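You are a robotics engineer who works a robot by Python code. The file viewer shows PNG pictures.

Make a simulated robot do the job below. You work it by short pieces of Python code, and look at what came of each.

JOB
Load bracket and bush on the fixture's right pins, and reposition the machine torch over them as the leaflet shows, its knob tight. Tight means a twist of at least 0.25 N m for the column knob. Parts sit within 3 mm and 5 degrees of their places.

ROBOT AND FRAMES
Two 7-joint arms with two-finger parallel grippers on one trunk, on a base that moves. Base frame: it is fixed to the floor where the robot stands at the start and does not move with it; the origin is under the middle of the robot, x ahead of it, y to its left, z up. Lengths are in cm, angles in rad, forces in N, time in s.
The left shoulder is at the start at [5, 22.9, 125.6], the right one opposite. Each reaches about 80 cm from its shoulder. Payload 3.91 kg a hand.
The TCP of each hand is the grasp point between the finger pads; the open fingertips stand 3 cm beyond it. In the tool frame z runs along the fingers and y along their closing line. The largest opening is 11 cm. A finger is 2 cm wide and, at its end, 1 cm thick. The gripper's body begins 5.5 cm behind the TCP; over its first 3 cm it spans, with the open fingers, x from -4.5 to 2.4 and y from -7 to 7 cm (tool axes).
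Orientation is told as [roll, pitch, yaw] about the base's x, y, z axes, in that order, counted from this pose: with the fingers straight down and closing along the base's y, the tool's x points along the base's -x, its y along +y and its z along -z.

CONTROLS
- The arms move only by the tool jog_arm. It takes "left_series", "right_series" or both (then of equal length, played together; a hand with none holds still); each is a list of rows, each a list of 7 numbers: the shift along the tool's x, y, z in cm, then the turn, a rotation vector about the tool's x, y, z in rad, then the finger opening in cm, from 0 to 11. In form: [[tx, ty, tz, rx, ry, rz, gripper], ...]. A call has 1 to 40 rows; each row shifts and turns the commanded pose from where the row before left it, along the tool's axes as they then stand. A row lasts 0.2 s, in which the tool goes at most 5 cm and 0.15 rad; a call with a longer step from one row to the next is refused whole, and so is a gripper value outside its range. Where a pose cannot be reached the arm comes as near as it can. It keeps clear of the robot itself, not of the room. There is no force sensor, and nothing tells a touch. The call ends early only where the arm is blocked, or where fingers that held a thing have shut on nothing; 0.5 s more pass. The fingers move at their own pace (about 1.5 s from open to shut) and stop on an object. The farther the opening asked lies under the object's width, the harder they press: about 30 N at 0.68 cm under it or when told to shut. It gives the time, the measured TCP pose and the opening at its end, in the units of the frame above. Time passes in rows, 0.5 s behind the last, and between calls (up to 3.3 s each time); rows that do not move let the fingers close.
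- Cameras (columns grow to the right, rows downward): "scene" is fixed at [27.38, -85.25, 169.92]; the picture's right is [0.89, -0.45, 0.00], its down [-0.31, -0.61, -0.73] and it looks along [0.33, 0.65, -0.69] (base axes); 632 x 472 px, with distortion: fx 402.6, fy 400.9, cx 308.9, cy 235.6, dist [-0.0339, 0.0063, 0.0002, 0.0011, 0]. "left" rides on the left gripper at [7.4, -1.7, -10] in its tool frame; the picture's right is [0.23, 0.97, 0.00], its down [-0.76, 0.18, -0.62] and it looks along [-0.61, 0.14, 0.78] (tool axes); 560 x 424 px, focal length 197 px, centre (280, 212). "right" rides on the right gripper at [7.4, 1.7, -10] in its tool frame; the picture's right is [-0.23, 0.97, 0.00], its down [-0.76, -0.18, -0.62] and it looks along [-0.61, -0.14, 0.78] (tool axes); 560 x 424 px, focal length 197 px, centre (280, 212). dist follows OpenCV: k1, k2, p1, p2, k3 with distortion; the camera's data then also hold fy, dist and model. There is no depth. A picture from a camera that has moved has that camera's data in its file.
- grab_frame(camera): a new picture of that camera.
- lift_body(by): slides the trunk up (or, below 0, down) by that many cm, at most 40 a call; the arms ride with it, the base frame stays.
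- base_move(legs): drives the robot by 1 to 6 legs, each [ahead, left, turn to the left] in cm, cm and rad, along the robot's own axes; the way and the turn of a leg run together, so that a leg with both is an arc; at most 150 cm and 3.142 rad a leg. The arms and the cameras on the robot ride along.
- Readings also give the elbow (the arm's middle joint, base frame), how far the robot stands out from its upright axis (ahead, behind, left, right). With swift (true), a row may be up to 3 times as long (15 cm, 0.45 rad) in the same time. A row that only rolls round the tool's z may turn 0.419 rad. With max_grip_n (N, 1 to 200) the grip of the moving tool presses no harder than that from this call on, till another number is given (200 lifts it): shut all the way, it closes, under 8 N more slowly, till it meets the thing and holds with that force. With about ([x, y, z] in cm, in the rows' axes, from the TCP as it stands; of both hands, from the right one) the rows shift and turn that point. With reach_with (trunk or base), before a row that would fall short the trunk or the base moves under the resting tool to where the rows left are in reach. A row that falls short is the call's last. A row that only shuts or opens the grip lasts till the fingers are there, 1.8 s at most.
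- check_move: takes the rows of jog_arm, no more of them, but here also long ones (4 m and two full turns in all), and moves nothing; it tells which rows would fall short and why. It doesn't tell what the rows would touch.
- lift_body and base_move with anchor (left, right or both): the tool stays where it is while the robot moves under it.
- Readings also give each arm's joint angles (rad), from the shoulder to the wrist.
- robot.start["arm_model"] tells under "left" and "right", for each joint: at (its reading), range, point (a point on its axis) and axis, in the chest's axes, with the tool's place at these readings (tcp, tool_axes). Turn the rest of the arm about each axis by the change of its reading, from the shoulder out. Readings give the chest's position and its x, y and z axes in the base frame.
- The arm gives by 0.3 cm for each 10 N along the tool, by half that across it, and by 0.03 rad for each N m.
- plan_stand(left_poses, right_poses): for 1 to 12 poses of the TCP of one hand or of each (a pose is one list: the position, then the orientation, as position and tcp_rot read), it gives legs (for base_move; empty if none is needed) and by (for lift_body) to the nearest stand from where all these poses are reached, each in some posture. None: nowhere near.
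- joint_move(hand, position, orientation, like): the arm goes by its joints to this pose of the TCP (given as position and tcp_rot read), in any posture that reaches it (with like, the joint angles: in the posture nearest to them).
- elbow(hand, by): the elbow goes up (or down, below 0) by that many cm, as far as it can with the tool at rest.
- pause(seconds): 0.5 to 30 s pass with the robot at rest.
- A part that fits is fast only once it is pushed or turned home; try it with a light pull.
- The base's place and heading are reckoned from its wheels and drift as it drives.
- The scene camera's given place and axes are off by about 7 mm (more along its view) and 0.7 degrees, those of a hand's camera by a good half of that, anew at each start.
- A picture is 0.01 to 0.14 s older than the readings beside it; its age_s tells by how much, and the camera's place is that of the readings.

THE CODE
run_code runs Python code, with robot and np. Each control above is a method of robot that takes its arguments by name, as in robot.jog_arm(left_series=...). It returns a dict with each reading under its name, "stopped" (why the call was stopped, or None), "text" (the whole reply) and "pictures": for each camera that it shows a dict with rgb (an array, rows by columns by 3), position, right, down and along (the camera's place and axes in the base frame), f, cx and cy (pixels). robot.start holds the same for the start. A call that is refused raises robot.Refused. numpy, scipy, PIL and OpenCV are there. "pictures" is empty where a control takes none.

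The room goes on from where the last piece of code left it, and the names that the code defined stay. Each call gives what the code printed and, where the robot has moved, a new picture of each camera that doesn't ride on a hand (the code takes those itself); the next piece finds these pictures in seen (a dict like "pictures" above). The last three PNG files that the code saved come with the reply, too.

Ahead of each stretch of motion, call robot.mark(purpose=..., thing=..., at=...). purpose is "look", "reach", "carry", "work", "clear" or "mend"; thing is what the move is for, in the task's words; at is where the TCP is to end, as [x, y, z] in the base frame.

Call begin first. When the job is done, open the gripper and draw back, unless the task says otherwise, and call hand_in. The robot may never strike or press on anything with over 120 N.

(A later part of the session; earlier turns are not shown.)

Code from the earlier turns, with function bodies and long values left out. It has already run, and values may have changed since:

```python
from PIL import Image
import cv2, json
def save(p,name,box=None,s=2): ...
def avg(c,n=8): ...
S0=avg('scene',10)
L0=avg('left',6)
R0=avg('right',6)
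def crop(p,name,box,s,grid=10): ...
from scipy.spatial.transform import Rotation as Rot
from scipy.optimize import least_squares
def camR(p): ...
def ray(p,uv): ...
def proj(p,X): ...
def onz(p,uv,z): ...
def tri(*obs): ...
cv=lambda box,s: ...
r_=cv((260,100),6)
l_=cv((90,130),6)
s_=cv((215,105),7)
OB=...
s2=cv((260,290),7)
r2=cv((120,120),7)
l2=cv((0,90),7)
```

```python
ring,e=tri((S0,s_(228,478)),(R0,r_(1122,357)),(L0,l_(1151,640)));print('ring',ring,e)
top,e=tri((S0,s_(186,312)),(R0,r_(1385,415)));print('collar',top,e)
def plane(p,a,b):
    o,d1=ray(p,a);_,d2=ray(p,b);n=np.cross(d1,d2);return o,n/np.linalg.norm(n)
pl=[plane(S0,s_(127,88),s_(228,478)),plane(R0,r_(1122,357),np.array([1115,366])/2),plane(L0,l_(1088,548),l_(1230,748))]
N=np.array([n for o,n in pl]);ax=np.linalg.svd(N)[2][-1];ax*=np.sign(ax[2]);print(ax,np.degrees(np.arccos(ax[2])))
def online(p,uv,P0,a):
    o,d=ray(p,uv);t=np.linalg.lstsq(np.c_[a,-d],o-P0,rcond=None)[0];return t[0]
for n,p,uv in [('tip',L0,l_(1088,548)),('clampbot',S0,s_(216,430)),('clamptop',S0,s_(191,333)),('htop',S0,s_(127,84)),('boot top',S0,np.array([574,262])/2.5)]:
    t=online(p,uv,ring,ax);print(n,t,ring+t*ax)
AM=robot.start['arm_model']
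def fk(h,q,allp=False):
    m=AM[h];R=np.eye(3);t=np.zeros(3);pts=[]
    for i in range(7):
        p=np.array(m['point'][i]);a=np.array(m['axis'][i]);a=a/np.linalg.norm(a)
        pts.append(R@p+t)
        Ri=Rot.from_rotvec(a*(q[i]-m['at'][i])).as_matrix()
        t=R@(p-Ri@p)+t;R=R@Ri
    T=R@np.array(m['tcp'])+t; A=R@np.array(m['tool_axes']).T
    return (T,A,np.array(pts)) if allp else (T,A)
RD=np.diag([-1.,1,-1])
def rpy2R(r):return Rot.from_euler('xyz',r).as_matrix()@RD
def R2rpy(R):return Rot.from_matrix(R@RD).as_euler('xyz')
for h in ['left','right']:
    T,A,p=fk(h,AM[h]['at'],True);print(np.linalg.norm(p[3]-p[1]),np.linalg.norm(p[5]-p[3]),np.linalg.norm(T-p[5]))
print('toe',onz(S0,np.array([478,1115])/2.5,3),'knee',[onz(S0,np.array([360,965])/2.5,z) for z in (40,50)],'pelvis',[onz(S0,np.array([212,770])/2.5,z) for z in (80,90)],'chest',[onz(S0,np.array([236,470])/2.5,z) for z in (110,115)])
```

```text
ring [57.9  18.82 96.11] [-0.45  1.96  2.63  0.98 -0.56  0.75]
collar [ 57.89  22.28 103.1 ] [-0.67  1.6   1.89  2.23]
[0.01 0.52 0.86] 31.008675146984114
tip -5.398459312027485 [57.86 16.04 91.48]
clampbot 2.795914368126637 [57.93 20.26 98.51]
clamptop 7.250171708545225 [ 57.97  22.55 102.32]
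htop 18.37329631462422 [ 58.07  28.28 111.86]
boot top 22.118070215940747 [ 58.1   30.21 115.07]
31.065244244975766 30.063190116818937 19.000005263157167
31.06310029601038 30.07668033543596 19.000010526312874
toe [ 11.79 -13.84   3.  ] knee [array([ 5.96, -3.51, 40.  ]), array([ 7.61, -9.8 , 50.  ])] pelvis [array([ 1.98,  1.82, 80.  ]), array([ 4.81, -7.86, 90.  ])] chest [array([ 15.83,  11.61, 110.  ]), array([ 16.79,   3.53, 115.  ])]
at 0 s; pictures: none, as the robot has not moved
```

```python
def ik(h,T,A,chest,q0,w=0.02):
    rg=np.array(AM[h]['range']);mid=rg.mean(1);hw=(rg[:,1]-rg[:,0])/2
    def f(q):
        t,a=fk(h,q)
        return np.r_[(t+chest-T),20*Rot.from_matrix(a@A.T).as_rotvec(),w*5*((q-mid)/hw)**5,w*(q-q0)]
    s=least_squares(f,np.clip(q0,rg[:,0]+1e-3,rg[:,1]-1e-3),bounds=(rg[:,0],rg[:,1]),max_nfev=60)
    q=s.x;return q,np.linalg.norm(s.fun[:6]),np.min(np.minimum(q-rg[:,0],rg[:,1]-q)),fk(h,q,True)[2][3]+chest
def Rz(a):return Rot.from_euler('z',a).as_matrix()
def Rx(a):return Rot.from_euler('x',a).as_matrix()
def Ry(a):return Rot.from_euler('y',a).as_matrix()
rad=np.radians
FY=rad(-3.3)
def torchR(tilt,spin,phi=30): return Rz(FY)@Rx(-rad(tilt))@Rz(rad(spin))@Ry(-rad(90-phi))@RD
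a_t=Rz(FY)@Rx(-rad(30))@np.array([0,0,1.])
g=np.array([58,25.8,107.7]);dLR=Rz(FY)@np.array([0,-26,0])
for bx,by in [(18,0),(21,0)]:
  ch=np.array([bx,by,125.6]);print('==',ch)
  for spin in [-20,-45]:
    q=np.array(AM['left']['at'])
    for n,T,A in [('tL',g,torchR(30,spin)),('tLup',g+15*a_t,torchR(30,spin)),('tubeup',[70.3,3.1,123],torchR(0,spin)),('tube',[70.3,3.1,107],torchR(0,spin)),('tRup',g+dLR+15*a_t,torchR(30,spin)),('tR',g+dLR,torchR(30,spin))]:
        q,e,m,el=ik('left',np.array(T),A,ch,q);print(spin,n,q,round(e,2),round(m,2),el)
  for h in ['left','right']:
    q=np.array(AM[h]['at'])
    for n,T in [('cL',[69.6,12.3,99]),('cLup',[69.6,12.3,112]),('cRup',[67.9,-13.9,112]),('cR',[67.9,-13.9,99])]:
        q,e,m,el=ik(h,np.array(T),Rz(FY-np.pi/2)@RD,ch,q);print(h,n,q,round(e,2),round(m,2),el)
  q=np.array(AM['right']['at'])
  for n,T,A in [('br',[50.1,-34.8,91],Rz(FY+np.pi/2)@RD),('pins',[56,-13.2,92],Rz(FY+np.pi/2)@RD),('bush',[75.5,-54,91],Rz(0)@RD),('knob',[47.6,-56.2,89.5],RD)]:
        q,e,m,el=ik('right',np.array(T),A,ch,q);print(n,q,round(e,2),round(m,2),el)
ps=lambda T,A:[float(v) for v in list(T)+list(R2rpy(A))]
Ac=Rz(FY-np.pi/2)@RD
print(robot.plan_stand(left_poses=[ps([69.6,12.3,99],Ac),ps([67.9,-13.9,99],Ac),ps([67.9,-13.9,112],Ac),ps(g,torchR(30,-30))],right_poses=[ps([69.6,12.3,102],Ac),ps([69.6,12.3,112],Ac),ps([75.5,-54,91],RD),ps([50.1,-34.8,91],Ac)])['text'])
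```

```text
== [ 18.    0.  125.6]
-20 tL [ 1.55  1.67 -2.08  2.35 -0.91 -0.15  2.65] 0.0 0.16 [ 21.67  53.92 124.64]
-20 tLup [ 0.86  1.98 -1.01  2.27 -0.03  0.25  2.18] 0.0 0.24 [ 15.59  52.03 133.45]
-20 tubeup [ 1.69  0.61 -1.47  2.03  0.8  -1.17  1.19] 0.0 0.48 [ 49.41  38.91 128.99]
-20 tube [ 1.23  0.6  -1.5   2.01  0.3  -1.08  1.25] 0.0 0.5 [ 48.19  38.85 116.86]
-20 tRup [ 0.72  0.64 -0.61  2.51  0.61 -1.29  1.14] 2.66 0.0 [ 41.12  40.51 107.53]
-20 tR [ 0.31  0.47 -0.94  2.41 -0.12 -1.05  1.17] 0.0 0.11 [32.9  35.38 98.93]
-45 tL [ 0.96  1.59 -1.53  2.09  0.41  0.52  1.1 ] 0.0 0.43 [ 24.28  53.93 124.81]
-45 tLup [ 0.86  1.83 -1.07  2.02  0.16  0.73  1.7 ] 0.0 0.49 [ 18.87  53.31 130.44]
-45 tubeup [ 2.15  0.67 -2.05  1.94  1.3  -0.38  0.77] 0.01 0.51 [ 44.66  40.86 138.76]
-45 tube [ 1.42  0.74 -1.69  1.92  0.69 -0.49  0.83] 0.0 0.59 [ 46.97  42.28 121.74]
-45 tRup [ 1.12  1.18 -1.21  2.49  0.49 -0.39  1.31] 0.0 0.02 [ 35.59  50.81 120.35]
-45 tR [ 0.59  0.8  -1.16  2.3  -0.04 -0.44  1.26] 0.0 0.21 [ 36.49  43.74 106.93]
left cL [ 1.49  0.48 -1.69  1.45  1.52 -1.4  -0.66] 0.0 0.6 [ 51.25  35.57 123.09]
left cLup [ 1.83  0.48 -1.79  1.46  1.81 -1.51 -0.68] 0.0 0.5 [ 50.55  35.51 132.47]
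left cRup [ 1.73 -0.32 -1.66  0.74  1.78 -1.59 -0.57] 0.0 0.08 [ 51.46  11.25 130.02]
left cR [ 1.43 -0.33 -1.62  0.71  1.48 -1.47 -0.58] 0.0 0.07 [ 51.38  11.   121.34]
right cL [ 1.42 -0.31 -1.59  0.67  1.46 -1.47  2.62] 0.0 0.09 [ 51.58 -11.57 121.13]
right cLup [ 1.73 -0.3  -1.68  0.7   1.79 -1.59  2.63] 0.0 0.1 [ 51.69 -11.84 130.02]
right cRup [ 1.91  0.54 -1.88  1.56  1.86 -1.44  2.59] 0.0 0.41 [ 49.19 -37.22 134.21]
right cR [ 1.52  0.56 -1.74  1.55  1.53 -1.38  2.63] 0.0 0.37 [ 50.32 -37.58 123.88]
br [ 1.05  1.39 -1.57  2.11  1.21 -1.19 -0.72] 0.0 0.4 [ 29.4  -53.07 121.91]
pins [ 1.24  0.69 -1.67  1.96  1.21 -1.38 -0.2 ] 0.0 0.56 [ 46.75 -41.11 117.29]
bush [ 1.27  0.58 -1.44  0.13  1.58 -1.27 -0.46] 1.37 0.1 [ 48.86 -38.24 117.79]
knob [ 0.99  0.87 -1.3   0.03  1.76 -1.61 -0.92] 11.92 0.0 [ 41.32 -45.29 114.29]
== [ 21.    0.  125.6]
-20 tL [ 0.88  1.74 -1.52  2.43  1.9   0.26 -0.18] 0.0 0.09 [ 23.55  53.79 127.77]
-20 tLup [ 0.58  2.21 -0.92  2.35  0.79  0.4   1.39] 0.0 0.17 [ 17.71  48.8  140.62]
-20 tubeup [-1.    2.57  1.21  2.14  0.85 -0.97  1.54] 0.0 0.0 [ 49.16  38.21 139.54]
-20 tube [-1.15  2.57  0.85  2.18  0.27 -0.78  1.93] 3.88 0.0 [ 51.04  38.52 135.31]
-20 tRup [-0.93  2.23  1.03  2.51  0.45 -0.7   2.15] 5.2 0.0 [ 42.96  46.32 136.95]
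-20 tR [-1.15  2.57  0.73  2.51 -0.23 -0.98  2.66] 5.48 0.0 [ 51.02  38.67 135.11]
-45 tL [ 0.91  1.67 -1.54  2.17  0.47  0.54  1.  ] 0.0 0.35 [ 25.28  53.95 126.25]
-45 tLup [ 0.83  1.95 -1.11  2.1   0.27  0.77  1.58] 0.0 0.41 [ 19.46  52.4  132.83]
-45 tubeup [ 2.2   0.71 -2.07  2.06  1.16 -0.41  0.94] 0.01 0.45 [ 46.52  41.68 139.44]
-45 tube [ 1.4   0.78 -1.69  2.04  0.58 -0.56  0.93] 0.0 0.47 [ 49.12  43.22 121.44]
-45 tRup [ 0.37  0.79 -0.34  2.51  1.08 -0.77  0.46] 1.83 0.0 [ 35.79  44.4  105.42]
-45 tR [ 0.02  0.49 -0.63  2.39  0.55 -0.61  0.29] 0.0 0.13 [28.29 36.44 97.74]
left cL [ 1.49  0.54 -1.7   1.59  1.5  -1.4  -0.57] 0.0 0.61 [ 53.5   37.15 123.23]
left cLup [ 1.85  0.54 -1.78  1.61  1.81 -1.5  -0.59] 0.0 0.51 [ 52.68  37.09 132.79]
left cRup [ 1.76 -0.25 -1.68  0.95  1.81 -1.56 -0.44] 0.0 0.15 [ 55.04  13.28 131.  ]
left cR [ 1.44 -0.26 -1.65  0.93  1.49 -1.46 -0.43] 0.0 0.15 [ 55.21  13.12 121.54]
right cL [ 1.4  -0.22 -1.58  0.91  1.43 -1.49  2.77] 0.0 0.18 [ 55.36 -14.06 120.65]
right cLup [ 1.79 -0.23 -1.74  0.93  1.88 -1.52  2.76] 0.0 0.18 [ 55.12 -14.05 131.8 ]
right cRup [ 1.96  0.58 -1.92  1.7   1.88 -1.41  2.66] 0.0 0.34 [ 51.08 -38.46 135.27]
right cR [ 1.5   0.61 -1.72  1.69  1.49 -1.39  2.72] 0.0 0.29 [ 52.42 -39.1  123.44]
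br [ 1.    1.47 -1.57  2.21  1.16 -1.16 -0.69] 0.0 0.31 [ 30.35 -53.53 122.79]
pins [ 1.22  0.72 -1.69  2.06  1.17 -1.4  -0.12] 0.0 0.45 [ 49.05 -41.85 116.95]
bush [ 1.22  0.74 -1.37  0.42  1.5  -1.32 -0.34] 0.0 0.38 [ 48.82 -42.41 117.62]
knob [ 0.83  1.71 -1.51  1.7   1.59 -0.89 -0.01] 0.0 0.81 [ 24.26 -53.87 127.32]
legs: None
by: None
at 0 s; pictures: scene
```

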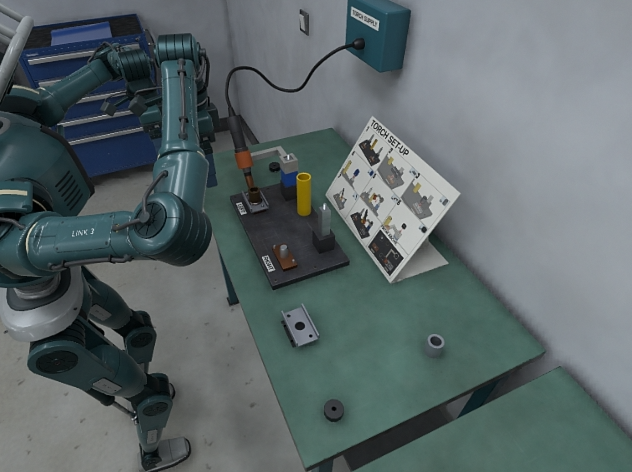

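```python
import time
def PS(n,l=None,r=None):
    kw={}
    if l:kw['left_poses']=l
    if r:kw['right_poses']=r
    t=time.time();x=robot.plan_stand(**kw);print(n,x.get('legs'),x.get('by'),round(time.time()-t,1))
cl=[ps([69.6,12.3,99],Ac),ps([69.6,12.3,112],Ac)];cr=[ps([67.9,-13.9,99],Ac),ps([67.9,-13.9,112],Ac)]
PS('L cl',l=cl);PS('L cr',l=cr);PS('L both',l=cl+cr)
PS('R cl',r=cl);PS('R cr',r=cr);PS('R both',r=cl+cr)
PS('LR',l=cl+cr,r=cl+cr)
PS('bush',r=[ps([75.5,-54,91],RD),ps([50.1,-34.8,91],Ac),ps([56,-13.2,92],Ac)])
PS('torch',l=[ps(g,torchR(30,-45)),ps(g+15*a_t,torchR(30,-45)),ps([70.3,3.1,107],torchR(0,-45))]+cl+cr)
```

```text
L cl [[22.5, 0.0, 0.0]] 0.0 0.4
L cr [[22.5, -15.0, 0.0]] 0.0 0.4
L both [[22.5, -15.0, 0.0]] 0.0 0.4
R cl [[22.5, 15.0, 0.0]] 0.0 0.5
R cr [[15.0, 7.5, 0.0]] 0.0 0.3
R both [[22.5, 15.0, 0.0]] 0.0 0.3
LR [[22.5, 0.0, 0.0]] 0.0 0.2
bush [[22.5, -22.5, 0.0]] 0.0 0.3
torch [[22.5, -15.0, 0.0]] 0.0 0.2
at 0 s; pictures: scene
```

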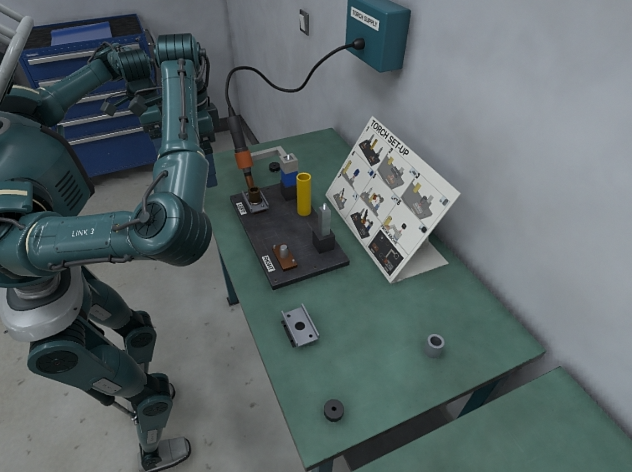

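```python
for u in [(574,262),(567,215),(578,180),(610,169),(650,190),(720,227),(790,170),(880,112)]:
    o,d=ray(S0,np.array(u)/2.5);print(u,[o+d*(y-o[1])/d[1] for y in (15,25,30,35)])
Rc=np.array([(1120,530),(1085,545),(1063,580),(1057,630),(1057,690),(1045,760)])/2
Sc=np.array([(574,262),(567,215),(578,180),(610,169),(650,190),(685,217),(720,227),(755,215),(790,170),(830,132),(880,112)])/2.5
Sd=np.vstack([np.linspace(Sc[i],Sc[i+1],20) for i in range(len(Sc)-1)])
for u in Rc:
    res=[tri((R0,u),(S0,s)) for s in Sd];i=np.argmin([np.abs(e).sum() for X,e in res]);print(u,Sd[i]*2.5,*res[i])
crop(S0,'a.png',(80,20,260,200),7)
```

```text
(574, 262) [array([ 54.39,  15.  , 122.3 ]), array([ 57.08,  25.  , 117.55]), array([ 58.43,  30.  , 115.17]), array([ 59.78,  35.  , 112.8 ])]
(567, 215) [array([ 54.34,  15.  , 127.46]), array([ 57.02,  25.  , 123.22]), array([ 58.37,  30.  , 121.11]), array([ 59.71,  35.  , 118.99])]
(578, 180) [array([ 55.97,  15.  , 130.8 ]), array([ 58.82,  25.  , 126.9 ]), array([ 60.25,  30.  , 124.94]), array([ 61.67,  35.  , 122.99])]
(610, 169) [array([ 59.46,  15.  , 131.31]), array([ 62.66,  25.  , 127.46]), array([ 64.27,  30.  , 125.53]), array([ 65.87,  35.  , 123.6 ])]
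(650, 190) [array([ 63.6 ,  15.  , 128.38]), array([ 67.22,  25.  , 124.24]), array([ 69.02,  30.  , 122.17]), array([ 70.83,  35.  , 120.1 ])]
(720, 227) [array([ 71.51,  15.  , 122.77]), array([ 75.92,  25.  , 118.07]), array([ 78.12,  30.  , 115.72]), array([ 80.32,  35.  , 113.37])]
(790, 170) [array([ 80.27,  15.  , 127.65]), array([ 85.55,  25.  , 123.43]), array([ 88.18,  30.  , 121.33]), array([ 90.82,  35.  , 119.22])]
(880, 112) [array([ 91.59,  15.  , 132.26]), array([ 98.  ,  25.  , 128.51]), array([101.2 ,  30.  , 126.63]), array([104.4 ,  35.  , 124.75])]
[560. 265.] [572.16 249.63] [ 52.56   8.25 126.79] [0.1  0.05 0.01 0.03]
[542.5 272.5] [572.53 252.11] [ 51.85   5.63 127.72] [0.51 0.29 0.02 0.15]
[531.5 290. ] [720. 227.] [ 75.35  23.7  118.68] [-0.02 -0.01 -0.   -0.01]
[528.5 315. ] [767.89 198.42] [ 82.65  25.28 120.29] [0.16 0.11 0.01 0.08]
[528.5 345. ] [792.11 168.  ] [ 84.3   22.11 124.84] [0.01 0.01 0.   0.01]
[522.5 380. ] [647.89 188.89] [ 58.62   1.73 134.01] [0.03 0.03 0.   0.01]
at 0 s; pictures: a.png
```

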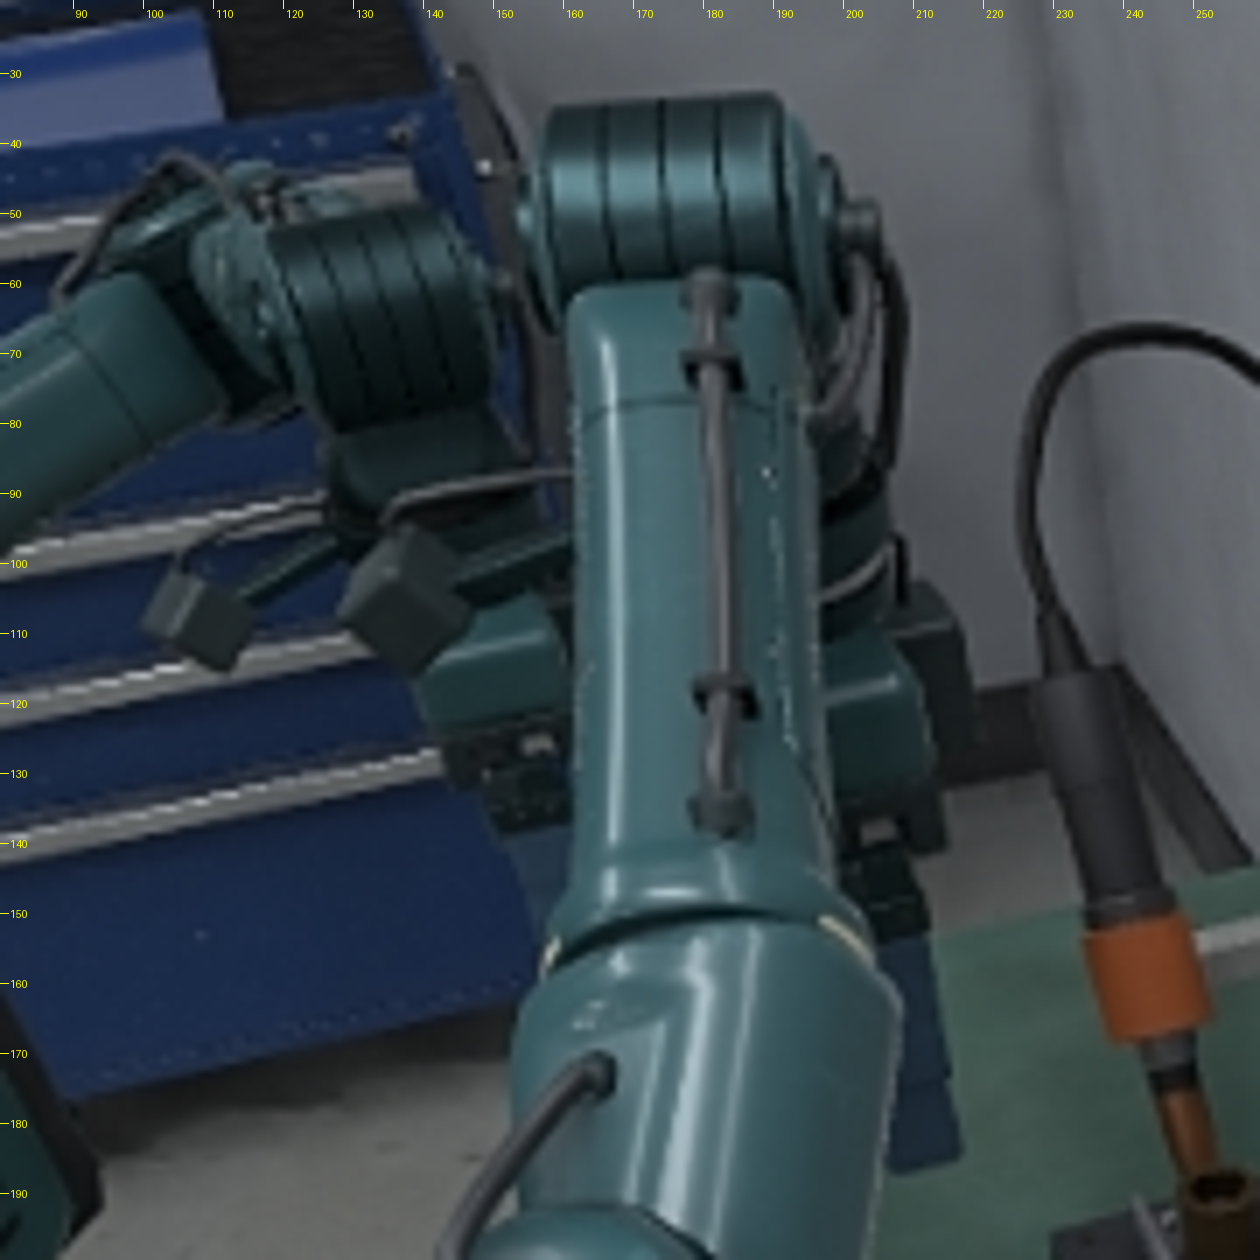

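```python
from scipy.spatial.transform import Slerp
ST={k:v for k,v in robot.start.items() if k!='pictures'}
def upd(r):
    for k,v in r.items():
        if k!='pictures':ST[k]=v
    return r
def cur(h):return np.array(ST[h+'_position'],float),rpy2R(ST[h+'_tcp_rot'])
GR={'left':11.0,'right':11.0}
def ang(A,B):return Rot.from_matrix(A.T@B).magnitude()
def lerp(p,q,t):
    return (p[0]+(q[0]-p[0])*t, p[1]@Rot.from_rotvec(Rot.from_matrix(p[1].T@q[1]).as_rotvec()*t).as_matrix(), p[2]+(q[2]-p[2])*t)
def dense(W,blend):
    out=[W[0]]
    def line(p,q):
        for t in np.linspace(0,1,25)[1:]:out.append(lerp(p,q,t))
    for i in range(1,len(W)-1):
        b=blend[i-1] if hasattr(blend,'__len__') else blend
        l1=np.linalg.norm(W[i][0]-W[i-1][0]);l2=np.linalg.norm(W[i+1][0]-W[i][0])
        p=lerp(W[i],W[i-1],min(0.5,b/max(l1,1e-6)));q=lerp(W[i],W[i+1],min(0.5,b/max(l2,1e-6)))
        line(out[-1],p)
        for t in np.linspace(0,1,25)[1:]:out.append(lerp(lerp(p,W[i],t),lerp(W[i],q,t),t))
    line(out[-1],W[-1]);return out
def plan(h,wps,v=3.5,w=0.13,blend=4,N=None,start=None):
    T,A=start if start is not None else cur(h);W=[(np.array(T,float),A,GR[h])]
    for x in wps:
        W.append((np.array(x[0],float),W[-1][1] if x[1] is None else x[1],W[-1][2] if len(x)<3 or x[2] is None else x[2]))
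    D=dense(W,blend)
    s=np.r_[0,np.cumsum([max(np.linalg.norm(a[0]-b[0])/v,ang(a[1],b[1])/w,1e-9) for a,b in zip(D,D[1:])])]
    def prof(n):
        k=np.arange(n);return np.minimum(1,np.minimum(k+1,n-k)/2.6)
    n=1
    while prof(n).sum()<s[-1]:n+=1
    if N:n=max(n,N)
    ss=np.cumsum(prof(n));ss=ss/ss[-1]*s[-1];Ps=[W[0]]
    for x in ss:
        i=min(np.searchsorted(s,x),len(s)-1);i=max(i,1);Ps.append(lerp(D[i-1],D[i],np.clip((x-s[i-1])/(s[i]-s[i-1]),0,1)))
    return Ps
def rows(Ps):
    return [[float(x) for x in np.r_[a[1].T@(b[0]-a[0]),Rot.from_matrix(a[1].T@b[1]).as_rotvec(),np.clip(b[2],0,11)]] for a,b in zip(Ps,Ps[1:])]
def chk(**k):
    r=robot.check_move(**{h+'_series':rows(p) for h,p in k.items()});print(r['text'])
CMD={}
def show(h):
    print(h,np.array(ST[h+'_position']),'rpy',np.round(ST[h+'_tcp_rot'],3).tolist(),'w',ST[h+'_grip_width'],'q',np.array(ST[h+'_joint angles']),'elbow',np.array(ST[h+'_elbow']))
def go(opts={},**k):
    n=max(len(p) for p in k.values())
    k={h:p+[p[-1]]*(n-len(p)) for h,p in k.items()}
    r=upd(robot.jog_arm(**{h+'_series':rows(p) for h,p in k.items()},**opts))
    for h,p in k.items():
        GR[h]=p[-1][2];CMD[h]=p[-1][:2];T,A=cur(h);show(h)
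        print('   err',T-p[-1][0],'rot mrad',1000*Rot.from_matrix(A@p[-1][1].T).as_rotvec())
    print('t',r['time'],'stopped',r['stopped'],'chest',r['chest position']);return r
def sim(h,Ps,chest=None,q=None,every=3):
    q=np.array(ST[h+'_joint angles']) if q is None else q;chest=np.array(ST['chest position']) if chest is None else np.array(chest)
    for i,p in enumerate(Ps):
        q,e,m,el=ik(h,p[0],p[1],chest,q)
        if i%every==0 or i==len(Ps)-1 or e>0.1:print(i,p[0],q,round(e,2),round(m,2),el)
    return q
At=torchR(30,-60);ready=g-14*At[:,2]
print(At,ready)
pL=plan('left',[(ready-[22.5,0,0],At,8.0)])
print(len(pL));chk(left=pL);q=sim('left',pL)
ch=[22.5,0,125.6];g1=g-At[:,2];Av=torchR(0,-45)
pp=plan('left',[(g1,At),(g1+15*a_t,At),([70,3.5,124],Av),([70,3.5,107.5],Av),([70,3.5,124],Av),(g1+dLR+15*a_t,At),(g1+dLR,At)],start=(ready,At),blend=0.5)
q=sim('left',pp,ch,q)
```

```text
[[-0.25  0.89  0.38]
 [-0.04  0.38 -0.92]
 [-0.97 -0.25 -0.06]] [ 52.67  38.72 108.51]
16
left hand would fall short: row 6, 7, 8, 9, 10 (row 6: joint 4 at its end (1 is at the shoulder); short by 2.1 cm and 0.122 rad; another posture of the arm reaches the last pose; with reach_with the robot looks for a place from which the rows are in reach)
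0 [ 33.    12.52 118.27] [ 2.1   0.73 -1.71  2.17  2.01 -1.53  1.41] 0.0 0.34 [ 26.35  41.86 137.7 ]
3 [ 32.54  16.76 116.69] [ 2.02  1.06 -1.65  2.39  1.81 -1.41  1.22] 0.0 0.12 [ 20.41  48.78 132.85]
6 [ 31.91  22.67 114.49] [ 0.37  1.69 -0.19  2.51  1.77 -0.99  0.61] 0.52 0.0 [  5.64  53.62 129.42]
7 [ 31.69  24.64 113.76] [ 0.54  1.96 -0.59  2.51  2.01 -0.61  0.19] 0.28 0.0 [  0.81  51.84 135.79]
9 [ 31.27  28.57 112.29] [ 1.53  1.98 -1.64  2.41  2.16 -0.73 -0.38] 0.0 0.1 [ -5.5   52.02 125.88]
12 [ 30.63  34.48 110.09] [ 2.12  2.16 -2.22  2.09  2.47 -1.08 -1.06] 0.0 0.35 [ -8.02  49.38 116.23]
15 [ 30.17  38.72 108.51] [ 2.46  2.27 -2.43  1.79  2.54 -1.43 -1.28] 0.0 0.14 [ -5.74  47.29 109.83]
0 [ 52.67  38.72 108.51] [ 2.46  2.27 -2.43  1.8   2.54 -1.42 -1.28] 0.0 0.13 [ 16.72  47.38 109.8 ]
3 [ 55.53  31.79 108.08] [ 2.73  2.48 -2.57  1.95  2.25 -1.37 -1.05] 0.0 0.0 [ 19.56  42.88 103.18]
4 [ 56.86  28.57 107.87] [ 2.79  2.57 -2.57  2.05  2.12 -1.37 -0.94] 1.67 0.0 [ 20.22  40.7  101.21]
5 [ 57.67  27.62 109.31] [ 2.82  2.57 -2.57  2.09  2.09 -1.35 -0.87] 2.07 0.0 [ 21.12  40.7  100.96]
6 [ 57.77  29.36 112.33] [ 2.94  2.57 -2.57  2.04  2.1  -1.42 -0.8 ] 0.11 0.0 [ 24.12  40.7  100.37]
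9 [ 58.42  33.27 120.85] [ 2.45  1.98 -2.31  1.99  2.7  -1.1  -1.04] 0.0 0.16 [ 21.6   51.97 116.36]
12 [ 62.19  23.57 121.87] [ 1.99  1.66 -1.94  2.21  2.63 -0.6  -0.93] 0.0 0.23 [ 26.95  53.94 124.56]
15 [ 65.96  13.87 122.9 ] [ 1.46  1.29 -1.29  2.27  1.65 -0.53  0.13] 0.0 0.25 [ 38.07  52.1  125.01]
18 [ 69.74   4.17 123.93] [ 1.53  0.82 -1.25  2.14  1.17 -0.9   0.61] 0.0 0.38 [ 50.07  44.24 125.26]
21 [ 70.     3.5  114.06] [ 1.24  0.8  -1.27  2.16  0.86 -0.83  0.64] 0.0 0.36 [ 49.38  43.82 118.61]
24 [ 70.    3.5 111.9] [ 1.11  0.79 -1.2   2.15  0.8  -0.83  0.59] 0.0 0.37 [ 48.69  43.49 116.  ]
27 [ 70.     3.5  122.36] [ 1.37  0.76 -1.11  2.13  1.09 -1.    0.58] 0.0 0.38 [ 50.95  42.88 121.65]
30 [ 62.25   6.24 122.12] [ 1.12  1.07 -1.01  2.4   1.16 -0.56  0.55] 0.0 0.11 [ 42.67  49.3  119.42]
32 [ 56.54   7.99 120.3 ] [ 0.56  1.21 -0.68  2.51  1.55 -0.25  0.02] 0.22 0.0 [ 35.2   51.5  116.22]
33 [ 56.44   6.25 117.28] [ 0.43  1.09 -0.68  2.5   1.27 -0.29  0.14] 0.0 0.01 [ 35.42  49.78 112.19]
36 [ 56.16   1.44 108.92] [ 0.27  0.84 -0.83  2.37  1.   -0.28  0.03] 0.0 0.15 [ 34.68  44.95 104.93]
37 [ 56.12   0.77 107.76] [ 0.26  0.81 -0.86  2.34  0.98 -0.27  0.  ] 0.0 0.18 [ 34.58  44.34 104.26]
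at 0 s; pictures: scene
```

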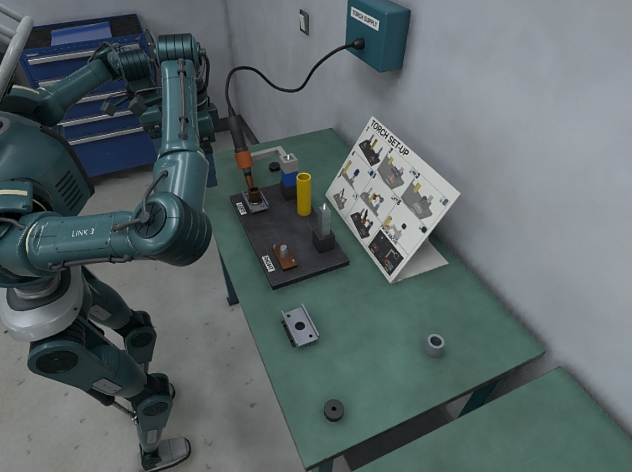

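```python
At=torchR(30,-80);ready=g-13*At[:,2]
print(At,ready)
A0=cur('left')[1]
mid=lerp((np.zeros(3),A0,0),(np.zeros(3),At,0),0.5)[1]
pL=plan('left',[([41,26,114],mid,9.5),(ready-[22.5,0,0],At,8.0)],blend=20)
print(len(pL));chk(left=pL);q=sim('left',pL)
ch=[22.5,0,125.6];g1=g-At[:,2];Av=torchR(0,-55)
pp=plan('left',[(g1,At),(g1+15*a_t,At),([70,3.5,124],Av),([70,3.5,107.5],Av),([70,3.5,124],Av),(g1+dLR+15*a_t,At),(g1+dLR,At)],start=(ready,At),blend=0.5)
q=sim('left',pp,ch,q)
o=np.array([22.5,0,0])
big=pL+[(np.array(T)-o,A,8) for T,A in [(g1,At),(g1+15*a_t,At),([70,3.5,124],Av),([70,3.5,107.5],Av),([70,3.5,124],Av),(g1+dLR+15*a_t,At),(g1+dLR,At)]]
chk(left=big)
```

```text
[[-0.09  0.99  0.09]
 [-0.    0.09 -1.  ]
 [-1.   -0.09 -0.01]] [ 56.79  38.74 107.79]
18
left hand would fall short: row 15, 16, 17 (row 15: joint 3, 5 at its end (1 is at the shoulder); short by 1.9 cm and 0.122 rad; another posture of the arm reaches the last pose; with reach_with the robot looks for a place from which the rows are in reach)
0 [ 33.    12.52 118.27] [ 2.1   0.73 -1.71  2.17  2.01 -1.53  1.41] 0.0 0.34 [ 26.35  41.86 137.7 ]
3 [ 35.25  16.31 117.07] [ 2.    1.   -1.67  2.28  1.83 -1.41  1.13] 0.0 0.24 [ 21.86  47.76 133.21]
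6 [ 38.16  21.59 115.37] [ 1.63  1.36 -1.41  2.29  1.74 -1.17  0.57] 0.0 0.23 [ 13.44  52.68 126.46]
9 [ 39.17  26.76 113.41] [ 1.34  1.61 -1.35  2.16  2.13 -0.84 -0.28] 0.0 0.35 [  5.86  53.84 125.88]
12 [ 37.92  31.83 111.16] [ 1.78  1.7  -2.    1.93  2.7  -0.95 -1.2 ] 0.0 0.16 [  3.08  53.77 124.37]
15 [ 35.3   36.82 108.72] [ 2.28  1.78 -2.57  1.69  2.86 -1.33 -1.66] 1.58 0.0 [  1.91  53.32 120.76]
16 [ 34.63  38.1  108.1 ] [ 2.28  1.81 -2.57  1.66  2.86 -1.41 -1.73] 2.76 0.0 [  1.26  53.14 120.18]
17 [ 34.29  38.74 107.79] [ 2.28  1.83 -2.57  1.64  2.86 -1.46 -1.76] 3.37 0.0 [  0.98  53.06 119.93]
0 [ 56.79  38.74 107.79] [ 2.28  1.83 -2.57  1.64  2.86 -1.45 -1.76] 3.36 0.0 [ 23.47  53.17 119.91]
1 [ 56.91  37.43 107.78] [ 2.27  1.82 -2.57  1.68  2.86 -1.41 -1.76] 3.38 0.0 [ 23.48  53.19 120.  ]
2 [ 57.16  34.8  107.76] [ 2.25  1.81 -2.57  1.76  2.86 -1.32 -1.75] 3.5 0.0 [ 23.59  53.25 120.27]
3 [ 57.48  31.39 107.74] [ 2.23  1.79 -2.57  1.87  2.86 -1.2  -1.75] 3.83 0.0 [ 23.96  53.38 120.77]
4 [ 57.8   27.97 107.71] [ 2.2   1.76 -2.57  1.96  2.86 -1.08 -1.74] 4.32 0.0 [ 24.64  53.55 121.44]
5 [ 57.98  28.07 109.92] [ 2.26  1.78 -2.57  1.97  2.86 -1.1  -1.68] 3.69 0.0 [ 24.51  53.47 120.94]
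6 [ 58.08  29.78 112.89] [ 2.37  1.81 -2.57  1.92  2.86 -1.19 -1.6 ] 2.69 0.0 [ 24.3   53.28 119.94]
7 [ 58.18  31.5  115.86] [ 2.47  1.83 -2.57  1.87  2.86 -1.27 -1.51] 1.88 0.0 [ 24.5   53.12 119.08]
8 [ 58.28  33.21 118.83] [ 2.58  1.85 -2.57  1.82  2.86 -1.35 -1.42] 1.27 0.0 [ 25.02  53.03 118.44]
9 [ 58.89  32.84 120.85] [ 2.64  1.82 -2.57  1.83  2.86 -1.32 -1.36] 0.89 0.0 [ 25.8   53.22 119.05]
10 [ 60.09  29.65 121.19] [ 2.61  1.74 -2.57  1.91  2.86 -1.16 -1.35] 0.74 0.0 [ 26.77  53.63 121.09]
11 [ 61.3   26.46 121.54] [ 2.58  1.66 -2.57  1.99  2.86 -0.99 -1.33] 0.7 0.0 [ 28.1   53.88 123.4 ]
12 [ 62.51  23.27 121.88] [ 1.25  1.53 -1.24  2.03  2.86 -0.85 -1.3 ] 0.0 0.0 [ 30.61  53.81 125.24]
15 [ 66.14  13.69 122.91] [ 0.72  0.92 -0.36  2.13  1.74 -1.04 -0.26] 0.0 0.38 [ 41.61  47.17 112.29]
18 [ 69.77   4.12 123.93] [ 1.17  0.69 -0.82  2.06  1.31 -1.1   0.2 ] 0.0 0.46 [ 50.9   41.55 117.26]
21 [ 70.     3.5  114.16] [ 1.01  0.75 -0.98  2.08  1.14 -0.88  0.18] 0.0 0.43 [ 48.32  42.79 113.95]
24 [ 70.     3.5  111.63] [ 0.96  0.75 -1.    2.07  1.09 -0.83  0.16] 0.0 0.44 [ 47.56  42.9  112.84]
27 [ 70.     3.5  121.92] [ 1.23  0.73 -0.96  2.06  1.29 -0.99  0.24] 0.0 0.45 [ 50.59  42.45 118.54]
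30 [ 63.89   5.74 122.47] [ 0.95  0.91 -0.75  2.22  1.61 -0.75 -0.09] 0.0 0.29 [ 44.57  46.63 115.09]
33 [ 56.82   7.95 120.04] [ 0.25  0.59 -0.14  2.31  1.87 -1.04 -0.59] 0.0 0.21 [ 35.91  40.04 101.09]
36 [ 56.52   2.81 111.13] [ 0.08  0.42 -0.29  2.22  1.69 -1.03 -0.83] 0.0 0.3 [31.68 35.02 97.3 ]
38 [ 56.41   0.84 107.71] [ 0.04  0.38 -0.36  2.15  1.66 -0.99 -0.95] 0.0 0.37 [30.54 33.86 96.69]
left hand would fall short: row 15, 16, 17, 18, 19, 20 (row 15: joint 3, 5 at its end (1 is at the shoulder); short by 1.9 cm and 0.122 rad; another posture of the arm reaches the last pose; with reach_with the robot looks for a place from which the rows are in reach)
at 0 s; pictures: scene
```

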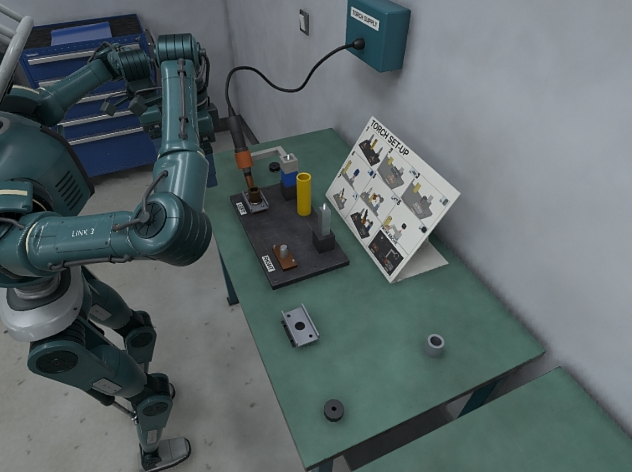

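```python
def zero_axes(h):
    m=AM[h];R=np.eye(3);ax=[]
    for i in range(7):
        a=np.array(m['axis'][i]);a/=np.linalg.norm(a);ax.append(R@a);R=R@Rot.from_rotvec(-a*m['at'][i]).as_matrix()
    return np.round(ax),np.round(R@np.array(m['tool_axes']).T)
ZA={h:zero_axes(h) for h in AM};print(ZA)
def aik(h,T,A,chest,psi,flip=False):
    ax,T0=ZA[h];sg=1 if h=='left' else -1
    Sh=np.array(chest)+[5,22.9*sg,0];Wp=np.array(T)-19*A[:,2];d=np.linalg.norm(Wp-Sh);l1,l2=31.06,30.07
    if d>=l1+l2:return None
    n=(Wp-Sh)/d;a=(l1*l1-l2*l2+d*d)/(2*d);r=np.sqrt(max(l1*l1-a*a,0))
    out=np.cross([0,0,1],n)*sg;out/=np.linalg.norm(out);up=np.cross(n,out)*sg
    E=Sh+a*n+r*(np.cos(psi)*out+np.sin(psi)*up)
    u=(E-Sh)/l1;f=(Wp-E)/l2;e=np.cross(u,f);q4=np.arctan2(np.linalg.norm(e),u@f);e/=np.linalg.norm(e)
    u0=np.array([0,0,-1.]);R3=np.c_[u,e,np.cross(u,e)]@np.c_[u0,ax[3],np.cross(u0,ax[3])].T
    nm=lambda I:''.join('XYZ'[np.argmax(abs(ax[i]))] for i in I);s=ax.sum(1)
    q123=Rot.from_matrix(R3).as_euler(nm([0,1,2]))*s[:3]
    if 1:
        alt=np.array([q123[0]+np.pi,np.pi-q123[1],q123[2]+np.pi]);alt=(alt+np.pi)%(2*np.pi)-np.pi
    Rw=(R3@Rot.from_rotvec(ax[3]*q4).as_matrix()).T@A@T0.T
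    w=Rot.from_matrix(Rw).as_euler(nm([4,5,6]))*s[4:]
    if (w[1]>0)!=flip:w=np.array([w[0]+np.pi,-w[1],w[2]+np.pi]);w=(w+np.pi)%(2*np.pi)-np.pi
    rg=np.array(AM[h]['range']);best=None
    for qq in (q123,alt):
        q=np.r_[qq,q4,w];m=np.min(np.minimum(q-rg[:,0],rg[:,1]-q))
        if best is None or m>best[1]:best=(q,m,E)
    return best
print(aik('left',*cur('left'),ST['chest position'],0.0))
psis=rad(np.arange(-60,61,15))
for phi in [15,30]:
  for spin in range(-75,91,15):
    A=torchR(30,spin,phi);g1=g-1.5*A[:,2];o=[]
    for T in [g1-7*A[:,2],g1,g1+14.5*a_t,g1+dLR+14.5*a_t,g1+dLR,g1+dLR-6*A[:,2]]:
        ms=[(aik('left',T,A,[21.5,0,125.6],p) or (0,-9))[1] for p in psis];i=np.argmax(ms);o.append('%5.2f(%d)'%(ms[i],sum(np.array(ms)>0.03)))
    print(phi,spin,*o)
```

```text
{'left': (array([[ 0., -1.,  0.],
       [ 1.,  0., -0.],
       [ 0., -0.,  1.],
       [-0., -1.,  0.],
       [-0., -0.,  1.],
       [ 0., -1., -0.],
       [ 0., -0.,  1.]]), array([[-1.,  0., -0.],
       [ 0.,  1.,  0.],
       [ 0.,  0., -1.]])), 'right': (array([[ 0., -1.,  0.],
       [-1.,  0., -0.],
       [ 0., -0., -1.],
       [-0., -1.,  0.],
       [ 0., -0., -1.],
       [-0., -1.,  0.],
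       [ 0., -0., -1.]]), array([[-1., -0.,  0.],
       [-0.,  1., -0.],
       [-0., -0., -1.]]))}
(array([ 1.82,  0.66, -1.41,  2.04,  1.9 , -1.75,  1.43]), np.float64(0.2541846202900522), array([ 28.78,  41.81, 131.79]))
15 -75  0.30(4)  0.41(4)  0.40(6)  0.34(7)  0.58(3)  0.58(5)
15 -60  0.48(6)  0.60(4)  0.55(7)  0.16(5)  0.43(6)  0.38(4)
15 -45  0.58(7)  0.51(8)  0.50(7)  0.00(0)  0.30(7)  0.21(6)
15 -30  0.33(7)  0.32(9)  0.31(8) -0.12(0)  0.22(7)  0.09(6)
15 -15  0.09(6)  0.15(7)  0.14(9) -0.15(0)  0.20(7)  0.06(4)
15 0 -0.13(0)  0.00(0) -0.01(0) -0.09(0)  0.24(4)  0.12(1)
15 15 -0.29(0) -0.08(0) -0.10(0)  0.04(2)  0.09(1) -0.09(0)
15 30 -0.29(0) -0.08(0) -0.10(0)  0.06(2) -0.05(0) -0.06(0)
15 45 -0.13(0)  0.00(0) -0.01(0)  0.10(2) -0.10(0) -0.10(0)
15 60 -0.05(0)  0.06(2)  0.13(3)  0.17(2) -0.08(0) -0.08(0)
15 75  0.08(2)  0.08(2)  0.20(2)  0.22(2) -0.03(0) -0.04(0)
15 90  0.14(3)  0.11(2)  0.08(2)  0.18(2)  0.01(0) -0.07(0)
30 -75  0.39(6)  0.50(6)  0.40(6)  0.32(7)  0.47(6)  0.44(6)
30 -60  0.49(6)  0.64(7)  0.51(7)  0.15(7)  0.33(7)  0.24(5)
30 -45  0.52(7)  0.47(8)  0.54(7)  0.00(0)  0.20(7)  0.07(6)
30 -30  0.29(8)  0.29(9)  0.38(8) -0.10(0)  0.12(7) -0.05(0)
30 -15  0.07(8)  0.13(7)  0.23(8) -0.13(0)  0.10(7) -0.09(0)
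30 0 -0.13(0)  0.00(0)  0.11(7) -0.08(0)  0.14(8) -0.03(0)
30 15 -0.28(0) -0.08(0)  0.04(8)  0.04(5)  0.20(4)  0.06(1)
30 30 -0.28(0) -0.08(0)  0.04(7)  0.19(4)  0.11(1)  0.01(0)
30 45 -0.14(0)  0.00(0)  0.11(5)  0.28(4)  0.03(1) -0.03(0)
30 60  0.07(3)  0.13(3)  0.23(4)  0.31(3)  0.00(0)  0.05(1)
30 75  0.25(4)  0.25(3)  0.28(3)  0.32(3)  0.07(1)  0.06(2)
30 90  0.24(4)  0.22(3)  0.21(3)  0.30(3)  0.07(1)  0.06(2)
at 0 s; pictures: none, as the robot has not moved
```

```python
At=torchR(30,-42);ready=g-12*At[:,2];g1=g-1.5*At[:,2]
At2=torchR(30,-70);g2=g+dLR-1.5*At2[:,2]
print(At,ready)
mid=lerp((np.zeros(3),A0,0),(np.zeros(3),At,0),0.6)[1]
for via in [(42,30,114),(42,28,110),(40,30,118)]:
    pL=plan('left',[(via,mid,9.5),(ready-o_,At,8.0)],blend=20) if (o_:=np.array([22,0,0])) is not None else None
    print(via,len(pL));chk(left=pL)
pL=plan('left',[((42,28,110),mid,9.5),(ready-o_,At,8.0)],blend=20)
q=sim('left',pL)
Av=torchR(0,-40);Av2=torchR(0,-65)
seq=[(g1,At),(g1+15*a_t,At),([70,3.5,124],Av),([70,3.5,107.5],Av),([65,8,111],Av),([67,14,112],Rz(-1.2)@RD),([69.6,12.3,110],Ac),([69.6,12.3,101],Ac),([69.6,12.3,111],Ac),([68,32,111],Ac),([58,12,111],Ac),([58,-6,111],Ac),([67.9,-13.9,111],Ac),([67.9,-13.9,101],Ac)]
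chk(left=pL+[(np.array(T)-o_,A,8) for T,A in seq])
```

```text
[[-0.38  0.71  0.6 ]
 [-0.12  0.6  -0.79]
 [-0.92 -0.37 -0.14]] [ 50.81  35.25 109.42]
(42, 30, 114) 15
every row is in reach
(42, 28, 110) 15
every row is in reach
(40, 30, 118) 15
every row is in reach
0 [ 33.    12.52 118.27] [ 2.1   0.73 -1.71  2.17  2.01 -1.53  1.41] 0.0 0.34 [ 26.35  41.86 137.7 ]
3 [ 35.62  17.04 115.86] [ 1.97  1.02 -1.67  2.31  1.75 -1.4   1.21] 0.0 0.21 [ 21.51  48.21 132.45]
6 [ 38.88  23.26 112.6 ] [ 1.52  1.43 -1.41  2.35  1.53 -1.06  0.76] 0.0 0.16 [ 11.33  53.21 125.63]
9 [ 38.47  28.9  110.29] [ 1.28  1.75 -1.48  2.29  1.95 -0.5  -0.08] 0.0 0.23 [  1.54  53.64 126.84]
12 [ 31.9   33.55 109.56] [ 2.05  2.21 -2.23  2.2   2.43 -0.81 -0.95] 0.0 0.31 [ -9.64  48.7  116.73]
14 [ 28.81  35.25 109.42] [ 2.09  2.35 -2.25  2.13  2.54 -1.   -1.14] 0.0 0.22 [-12.26  45.98 114.27]
left hand would fall short: row 26, 27, 28 (row 26: the arm would meet the other arm; short by 0.4 cm and 0.0 rad; another posture of the arm reaches the last pose; with reach_with the robot looks for a place from which the rows are in reach)
at 0 s; pictures: scene
```

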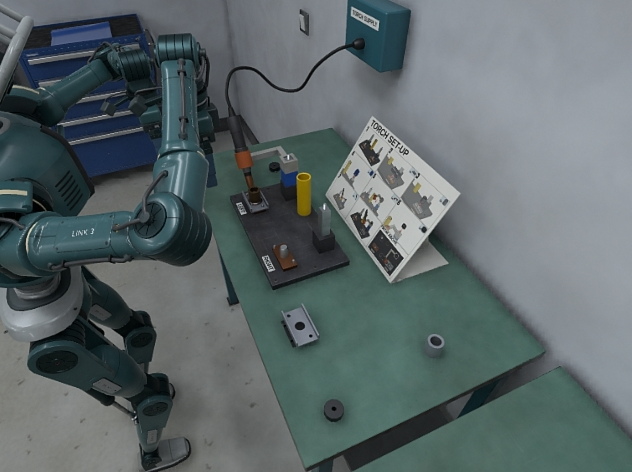

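```python
LOG={'S0':S0,'L0':L0,'R0':R0}
for k,h in [('L0','left'),('R0','right')]:LOG[k]['tool']=cur(h);LOG[k]['cam']=h;LOG[k]['epoch']=0;LOG[k]['w']=11
S0['cam']='scene'
EP=0
def snap(name,c,n=4):
    p=avg(c,n);p['cam']=c;p['epoch']=EP
    if c!='scene':p['tool']=cur(c);p['w']=ST[c+'_grip_width'];p['cmd']=CMD.get(c)
    else:p['tools']={h:cur(h) for h in ('left','right')}
    LOG[name]=p;globals()[name]=p;return p
pL=plan('left',[((40,29,114),mid,9.5),(ready-o_,At,8.0)],blend=20)
chk(left=pL)
robot.mark(purpose='reach',thing='machine torch',at=[float(x) for x in ready-o_])
go(left=pL)
snap('L1','left');save(L1,'a.png',None,2.5)
```

```text
every row is in reach
left [ 28.76  35.24 109.47] rpy [-1.205, -1.159, 0.315] w 7.99 q [ 1.93  2.27 -2.21  2.14  2.69 -0.93 -1.28] elbow [-12.33  47.53 117.9 ]
   err [-0.05 -0.01  0.05] rot mrad [-1.52  1.82  2.55]
t 3.2 stopped None chest [0.0, -0.11, 125.58]
at 3 s; pictures: scene, a.png
```

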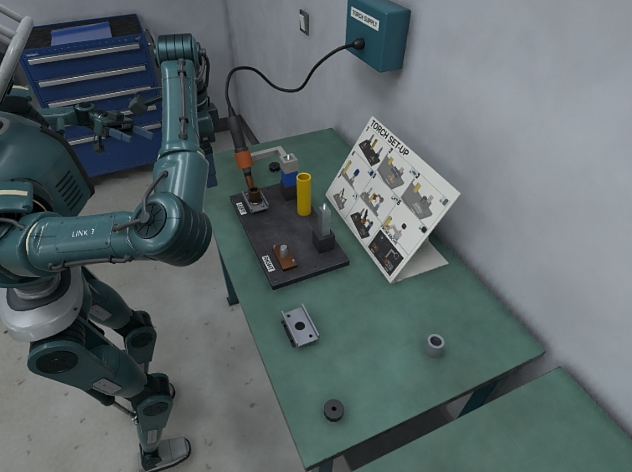

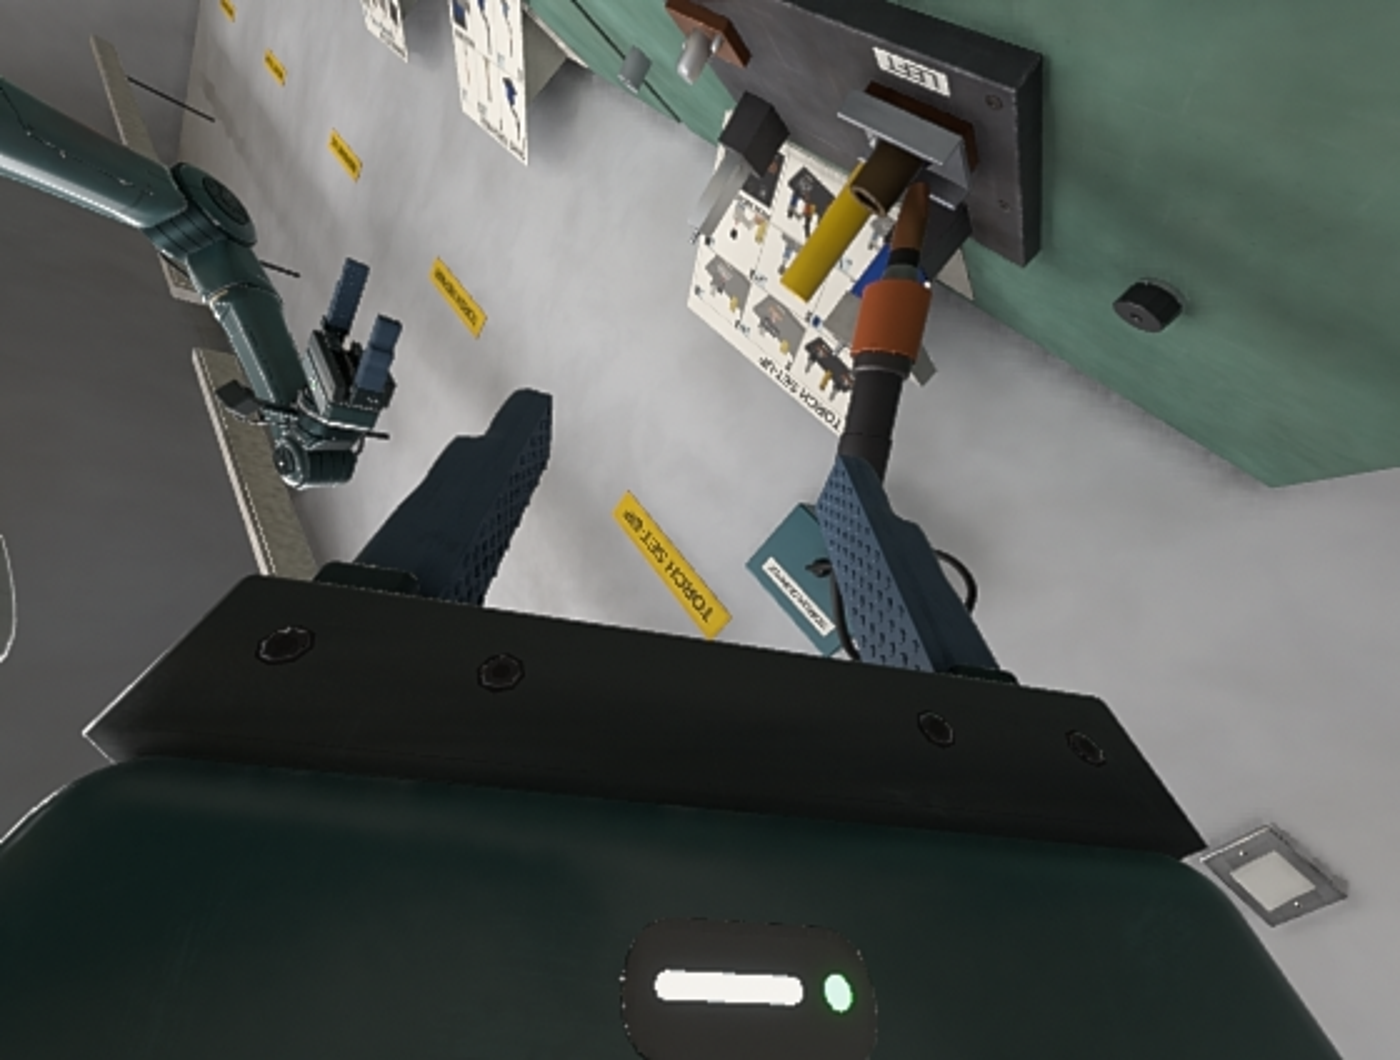

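```python
snap('S1','scene')
robot.mark(purpose='reach',thing='bracket',at=[60.3,-16.4,128.5])
r=upd(robot.base_move(legs=[[22,0,0]]));print(r['text']);EP=1;CMD={}
snap('L2','left');snap('R2','right');snap('S2','scene')
save(L2,'a.png',None,2.5);save(R2,'b.png',None,2.5)
```

```text
time: 5.2
left_position: [51.25, 35.13, 109.55]
left_tcp_rot: [-1.201, -1.159, 0.31]
left_grip_width: 7.99
left_joint angles: [1.932, 2.271, -2.21, 2.143, 2.691, -0.927, -1.281]
left_elbow: [10.62, 47.68, 117.94]
right_position: [60.7, -16.57, 128.5]
right_tcp_rot: [0.002, 0.0, -0.004]
right_grip_width: 11.01
right_joint angles: [1.894, 0.7, -1.239, 1.827, 1.983, -2.007, 1.265]
right_elbow: [50.73, -41.16, 134.2]
trunk travel left (down, up): [-47.6, 2.7]
robot x, y, heading: [22.39, 0.27, -0.005]
stands out: [42.9, 29.5, 55.2, 48.2]
chest position: [22.42, 0.08, 125.45]
chest axes: [[1.0, -0.0029, -0.0005], [0.0029, 1.0, 0.0], [0.0005, 0.0, 1.0]]
at 5 s; pictures: scene, a.png, b.png
```

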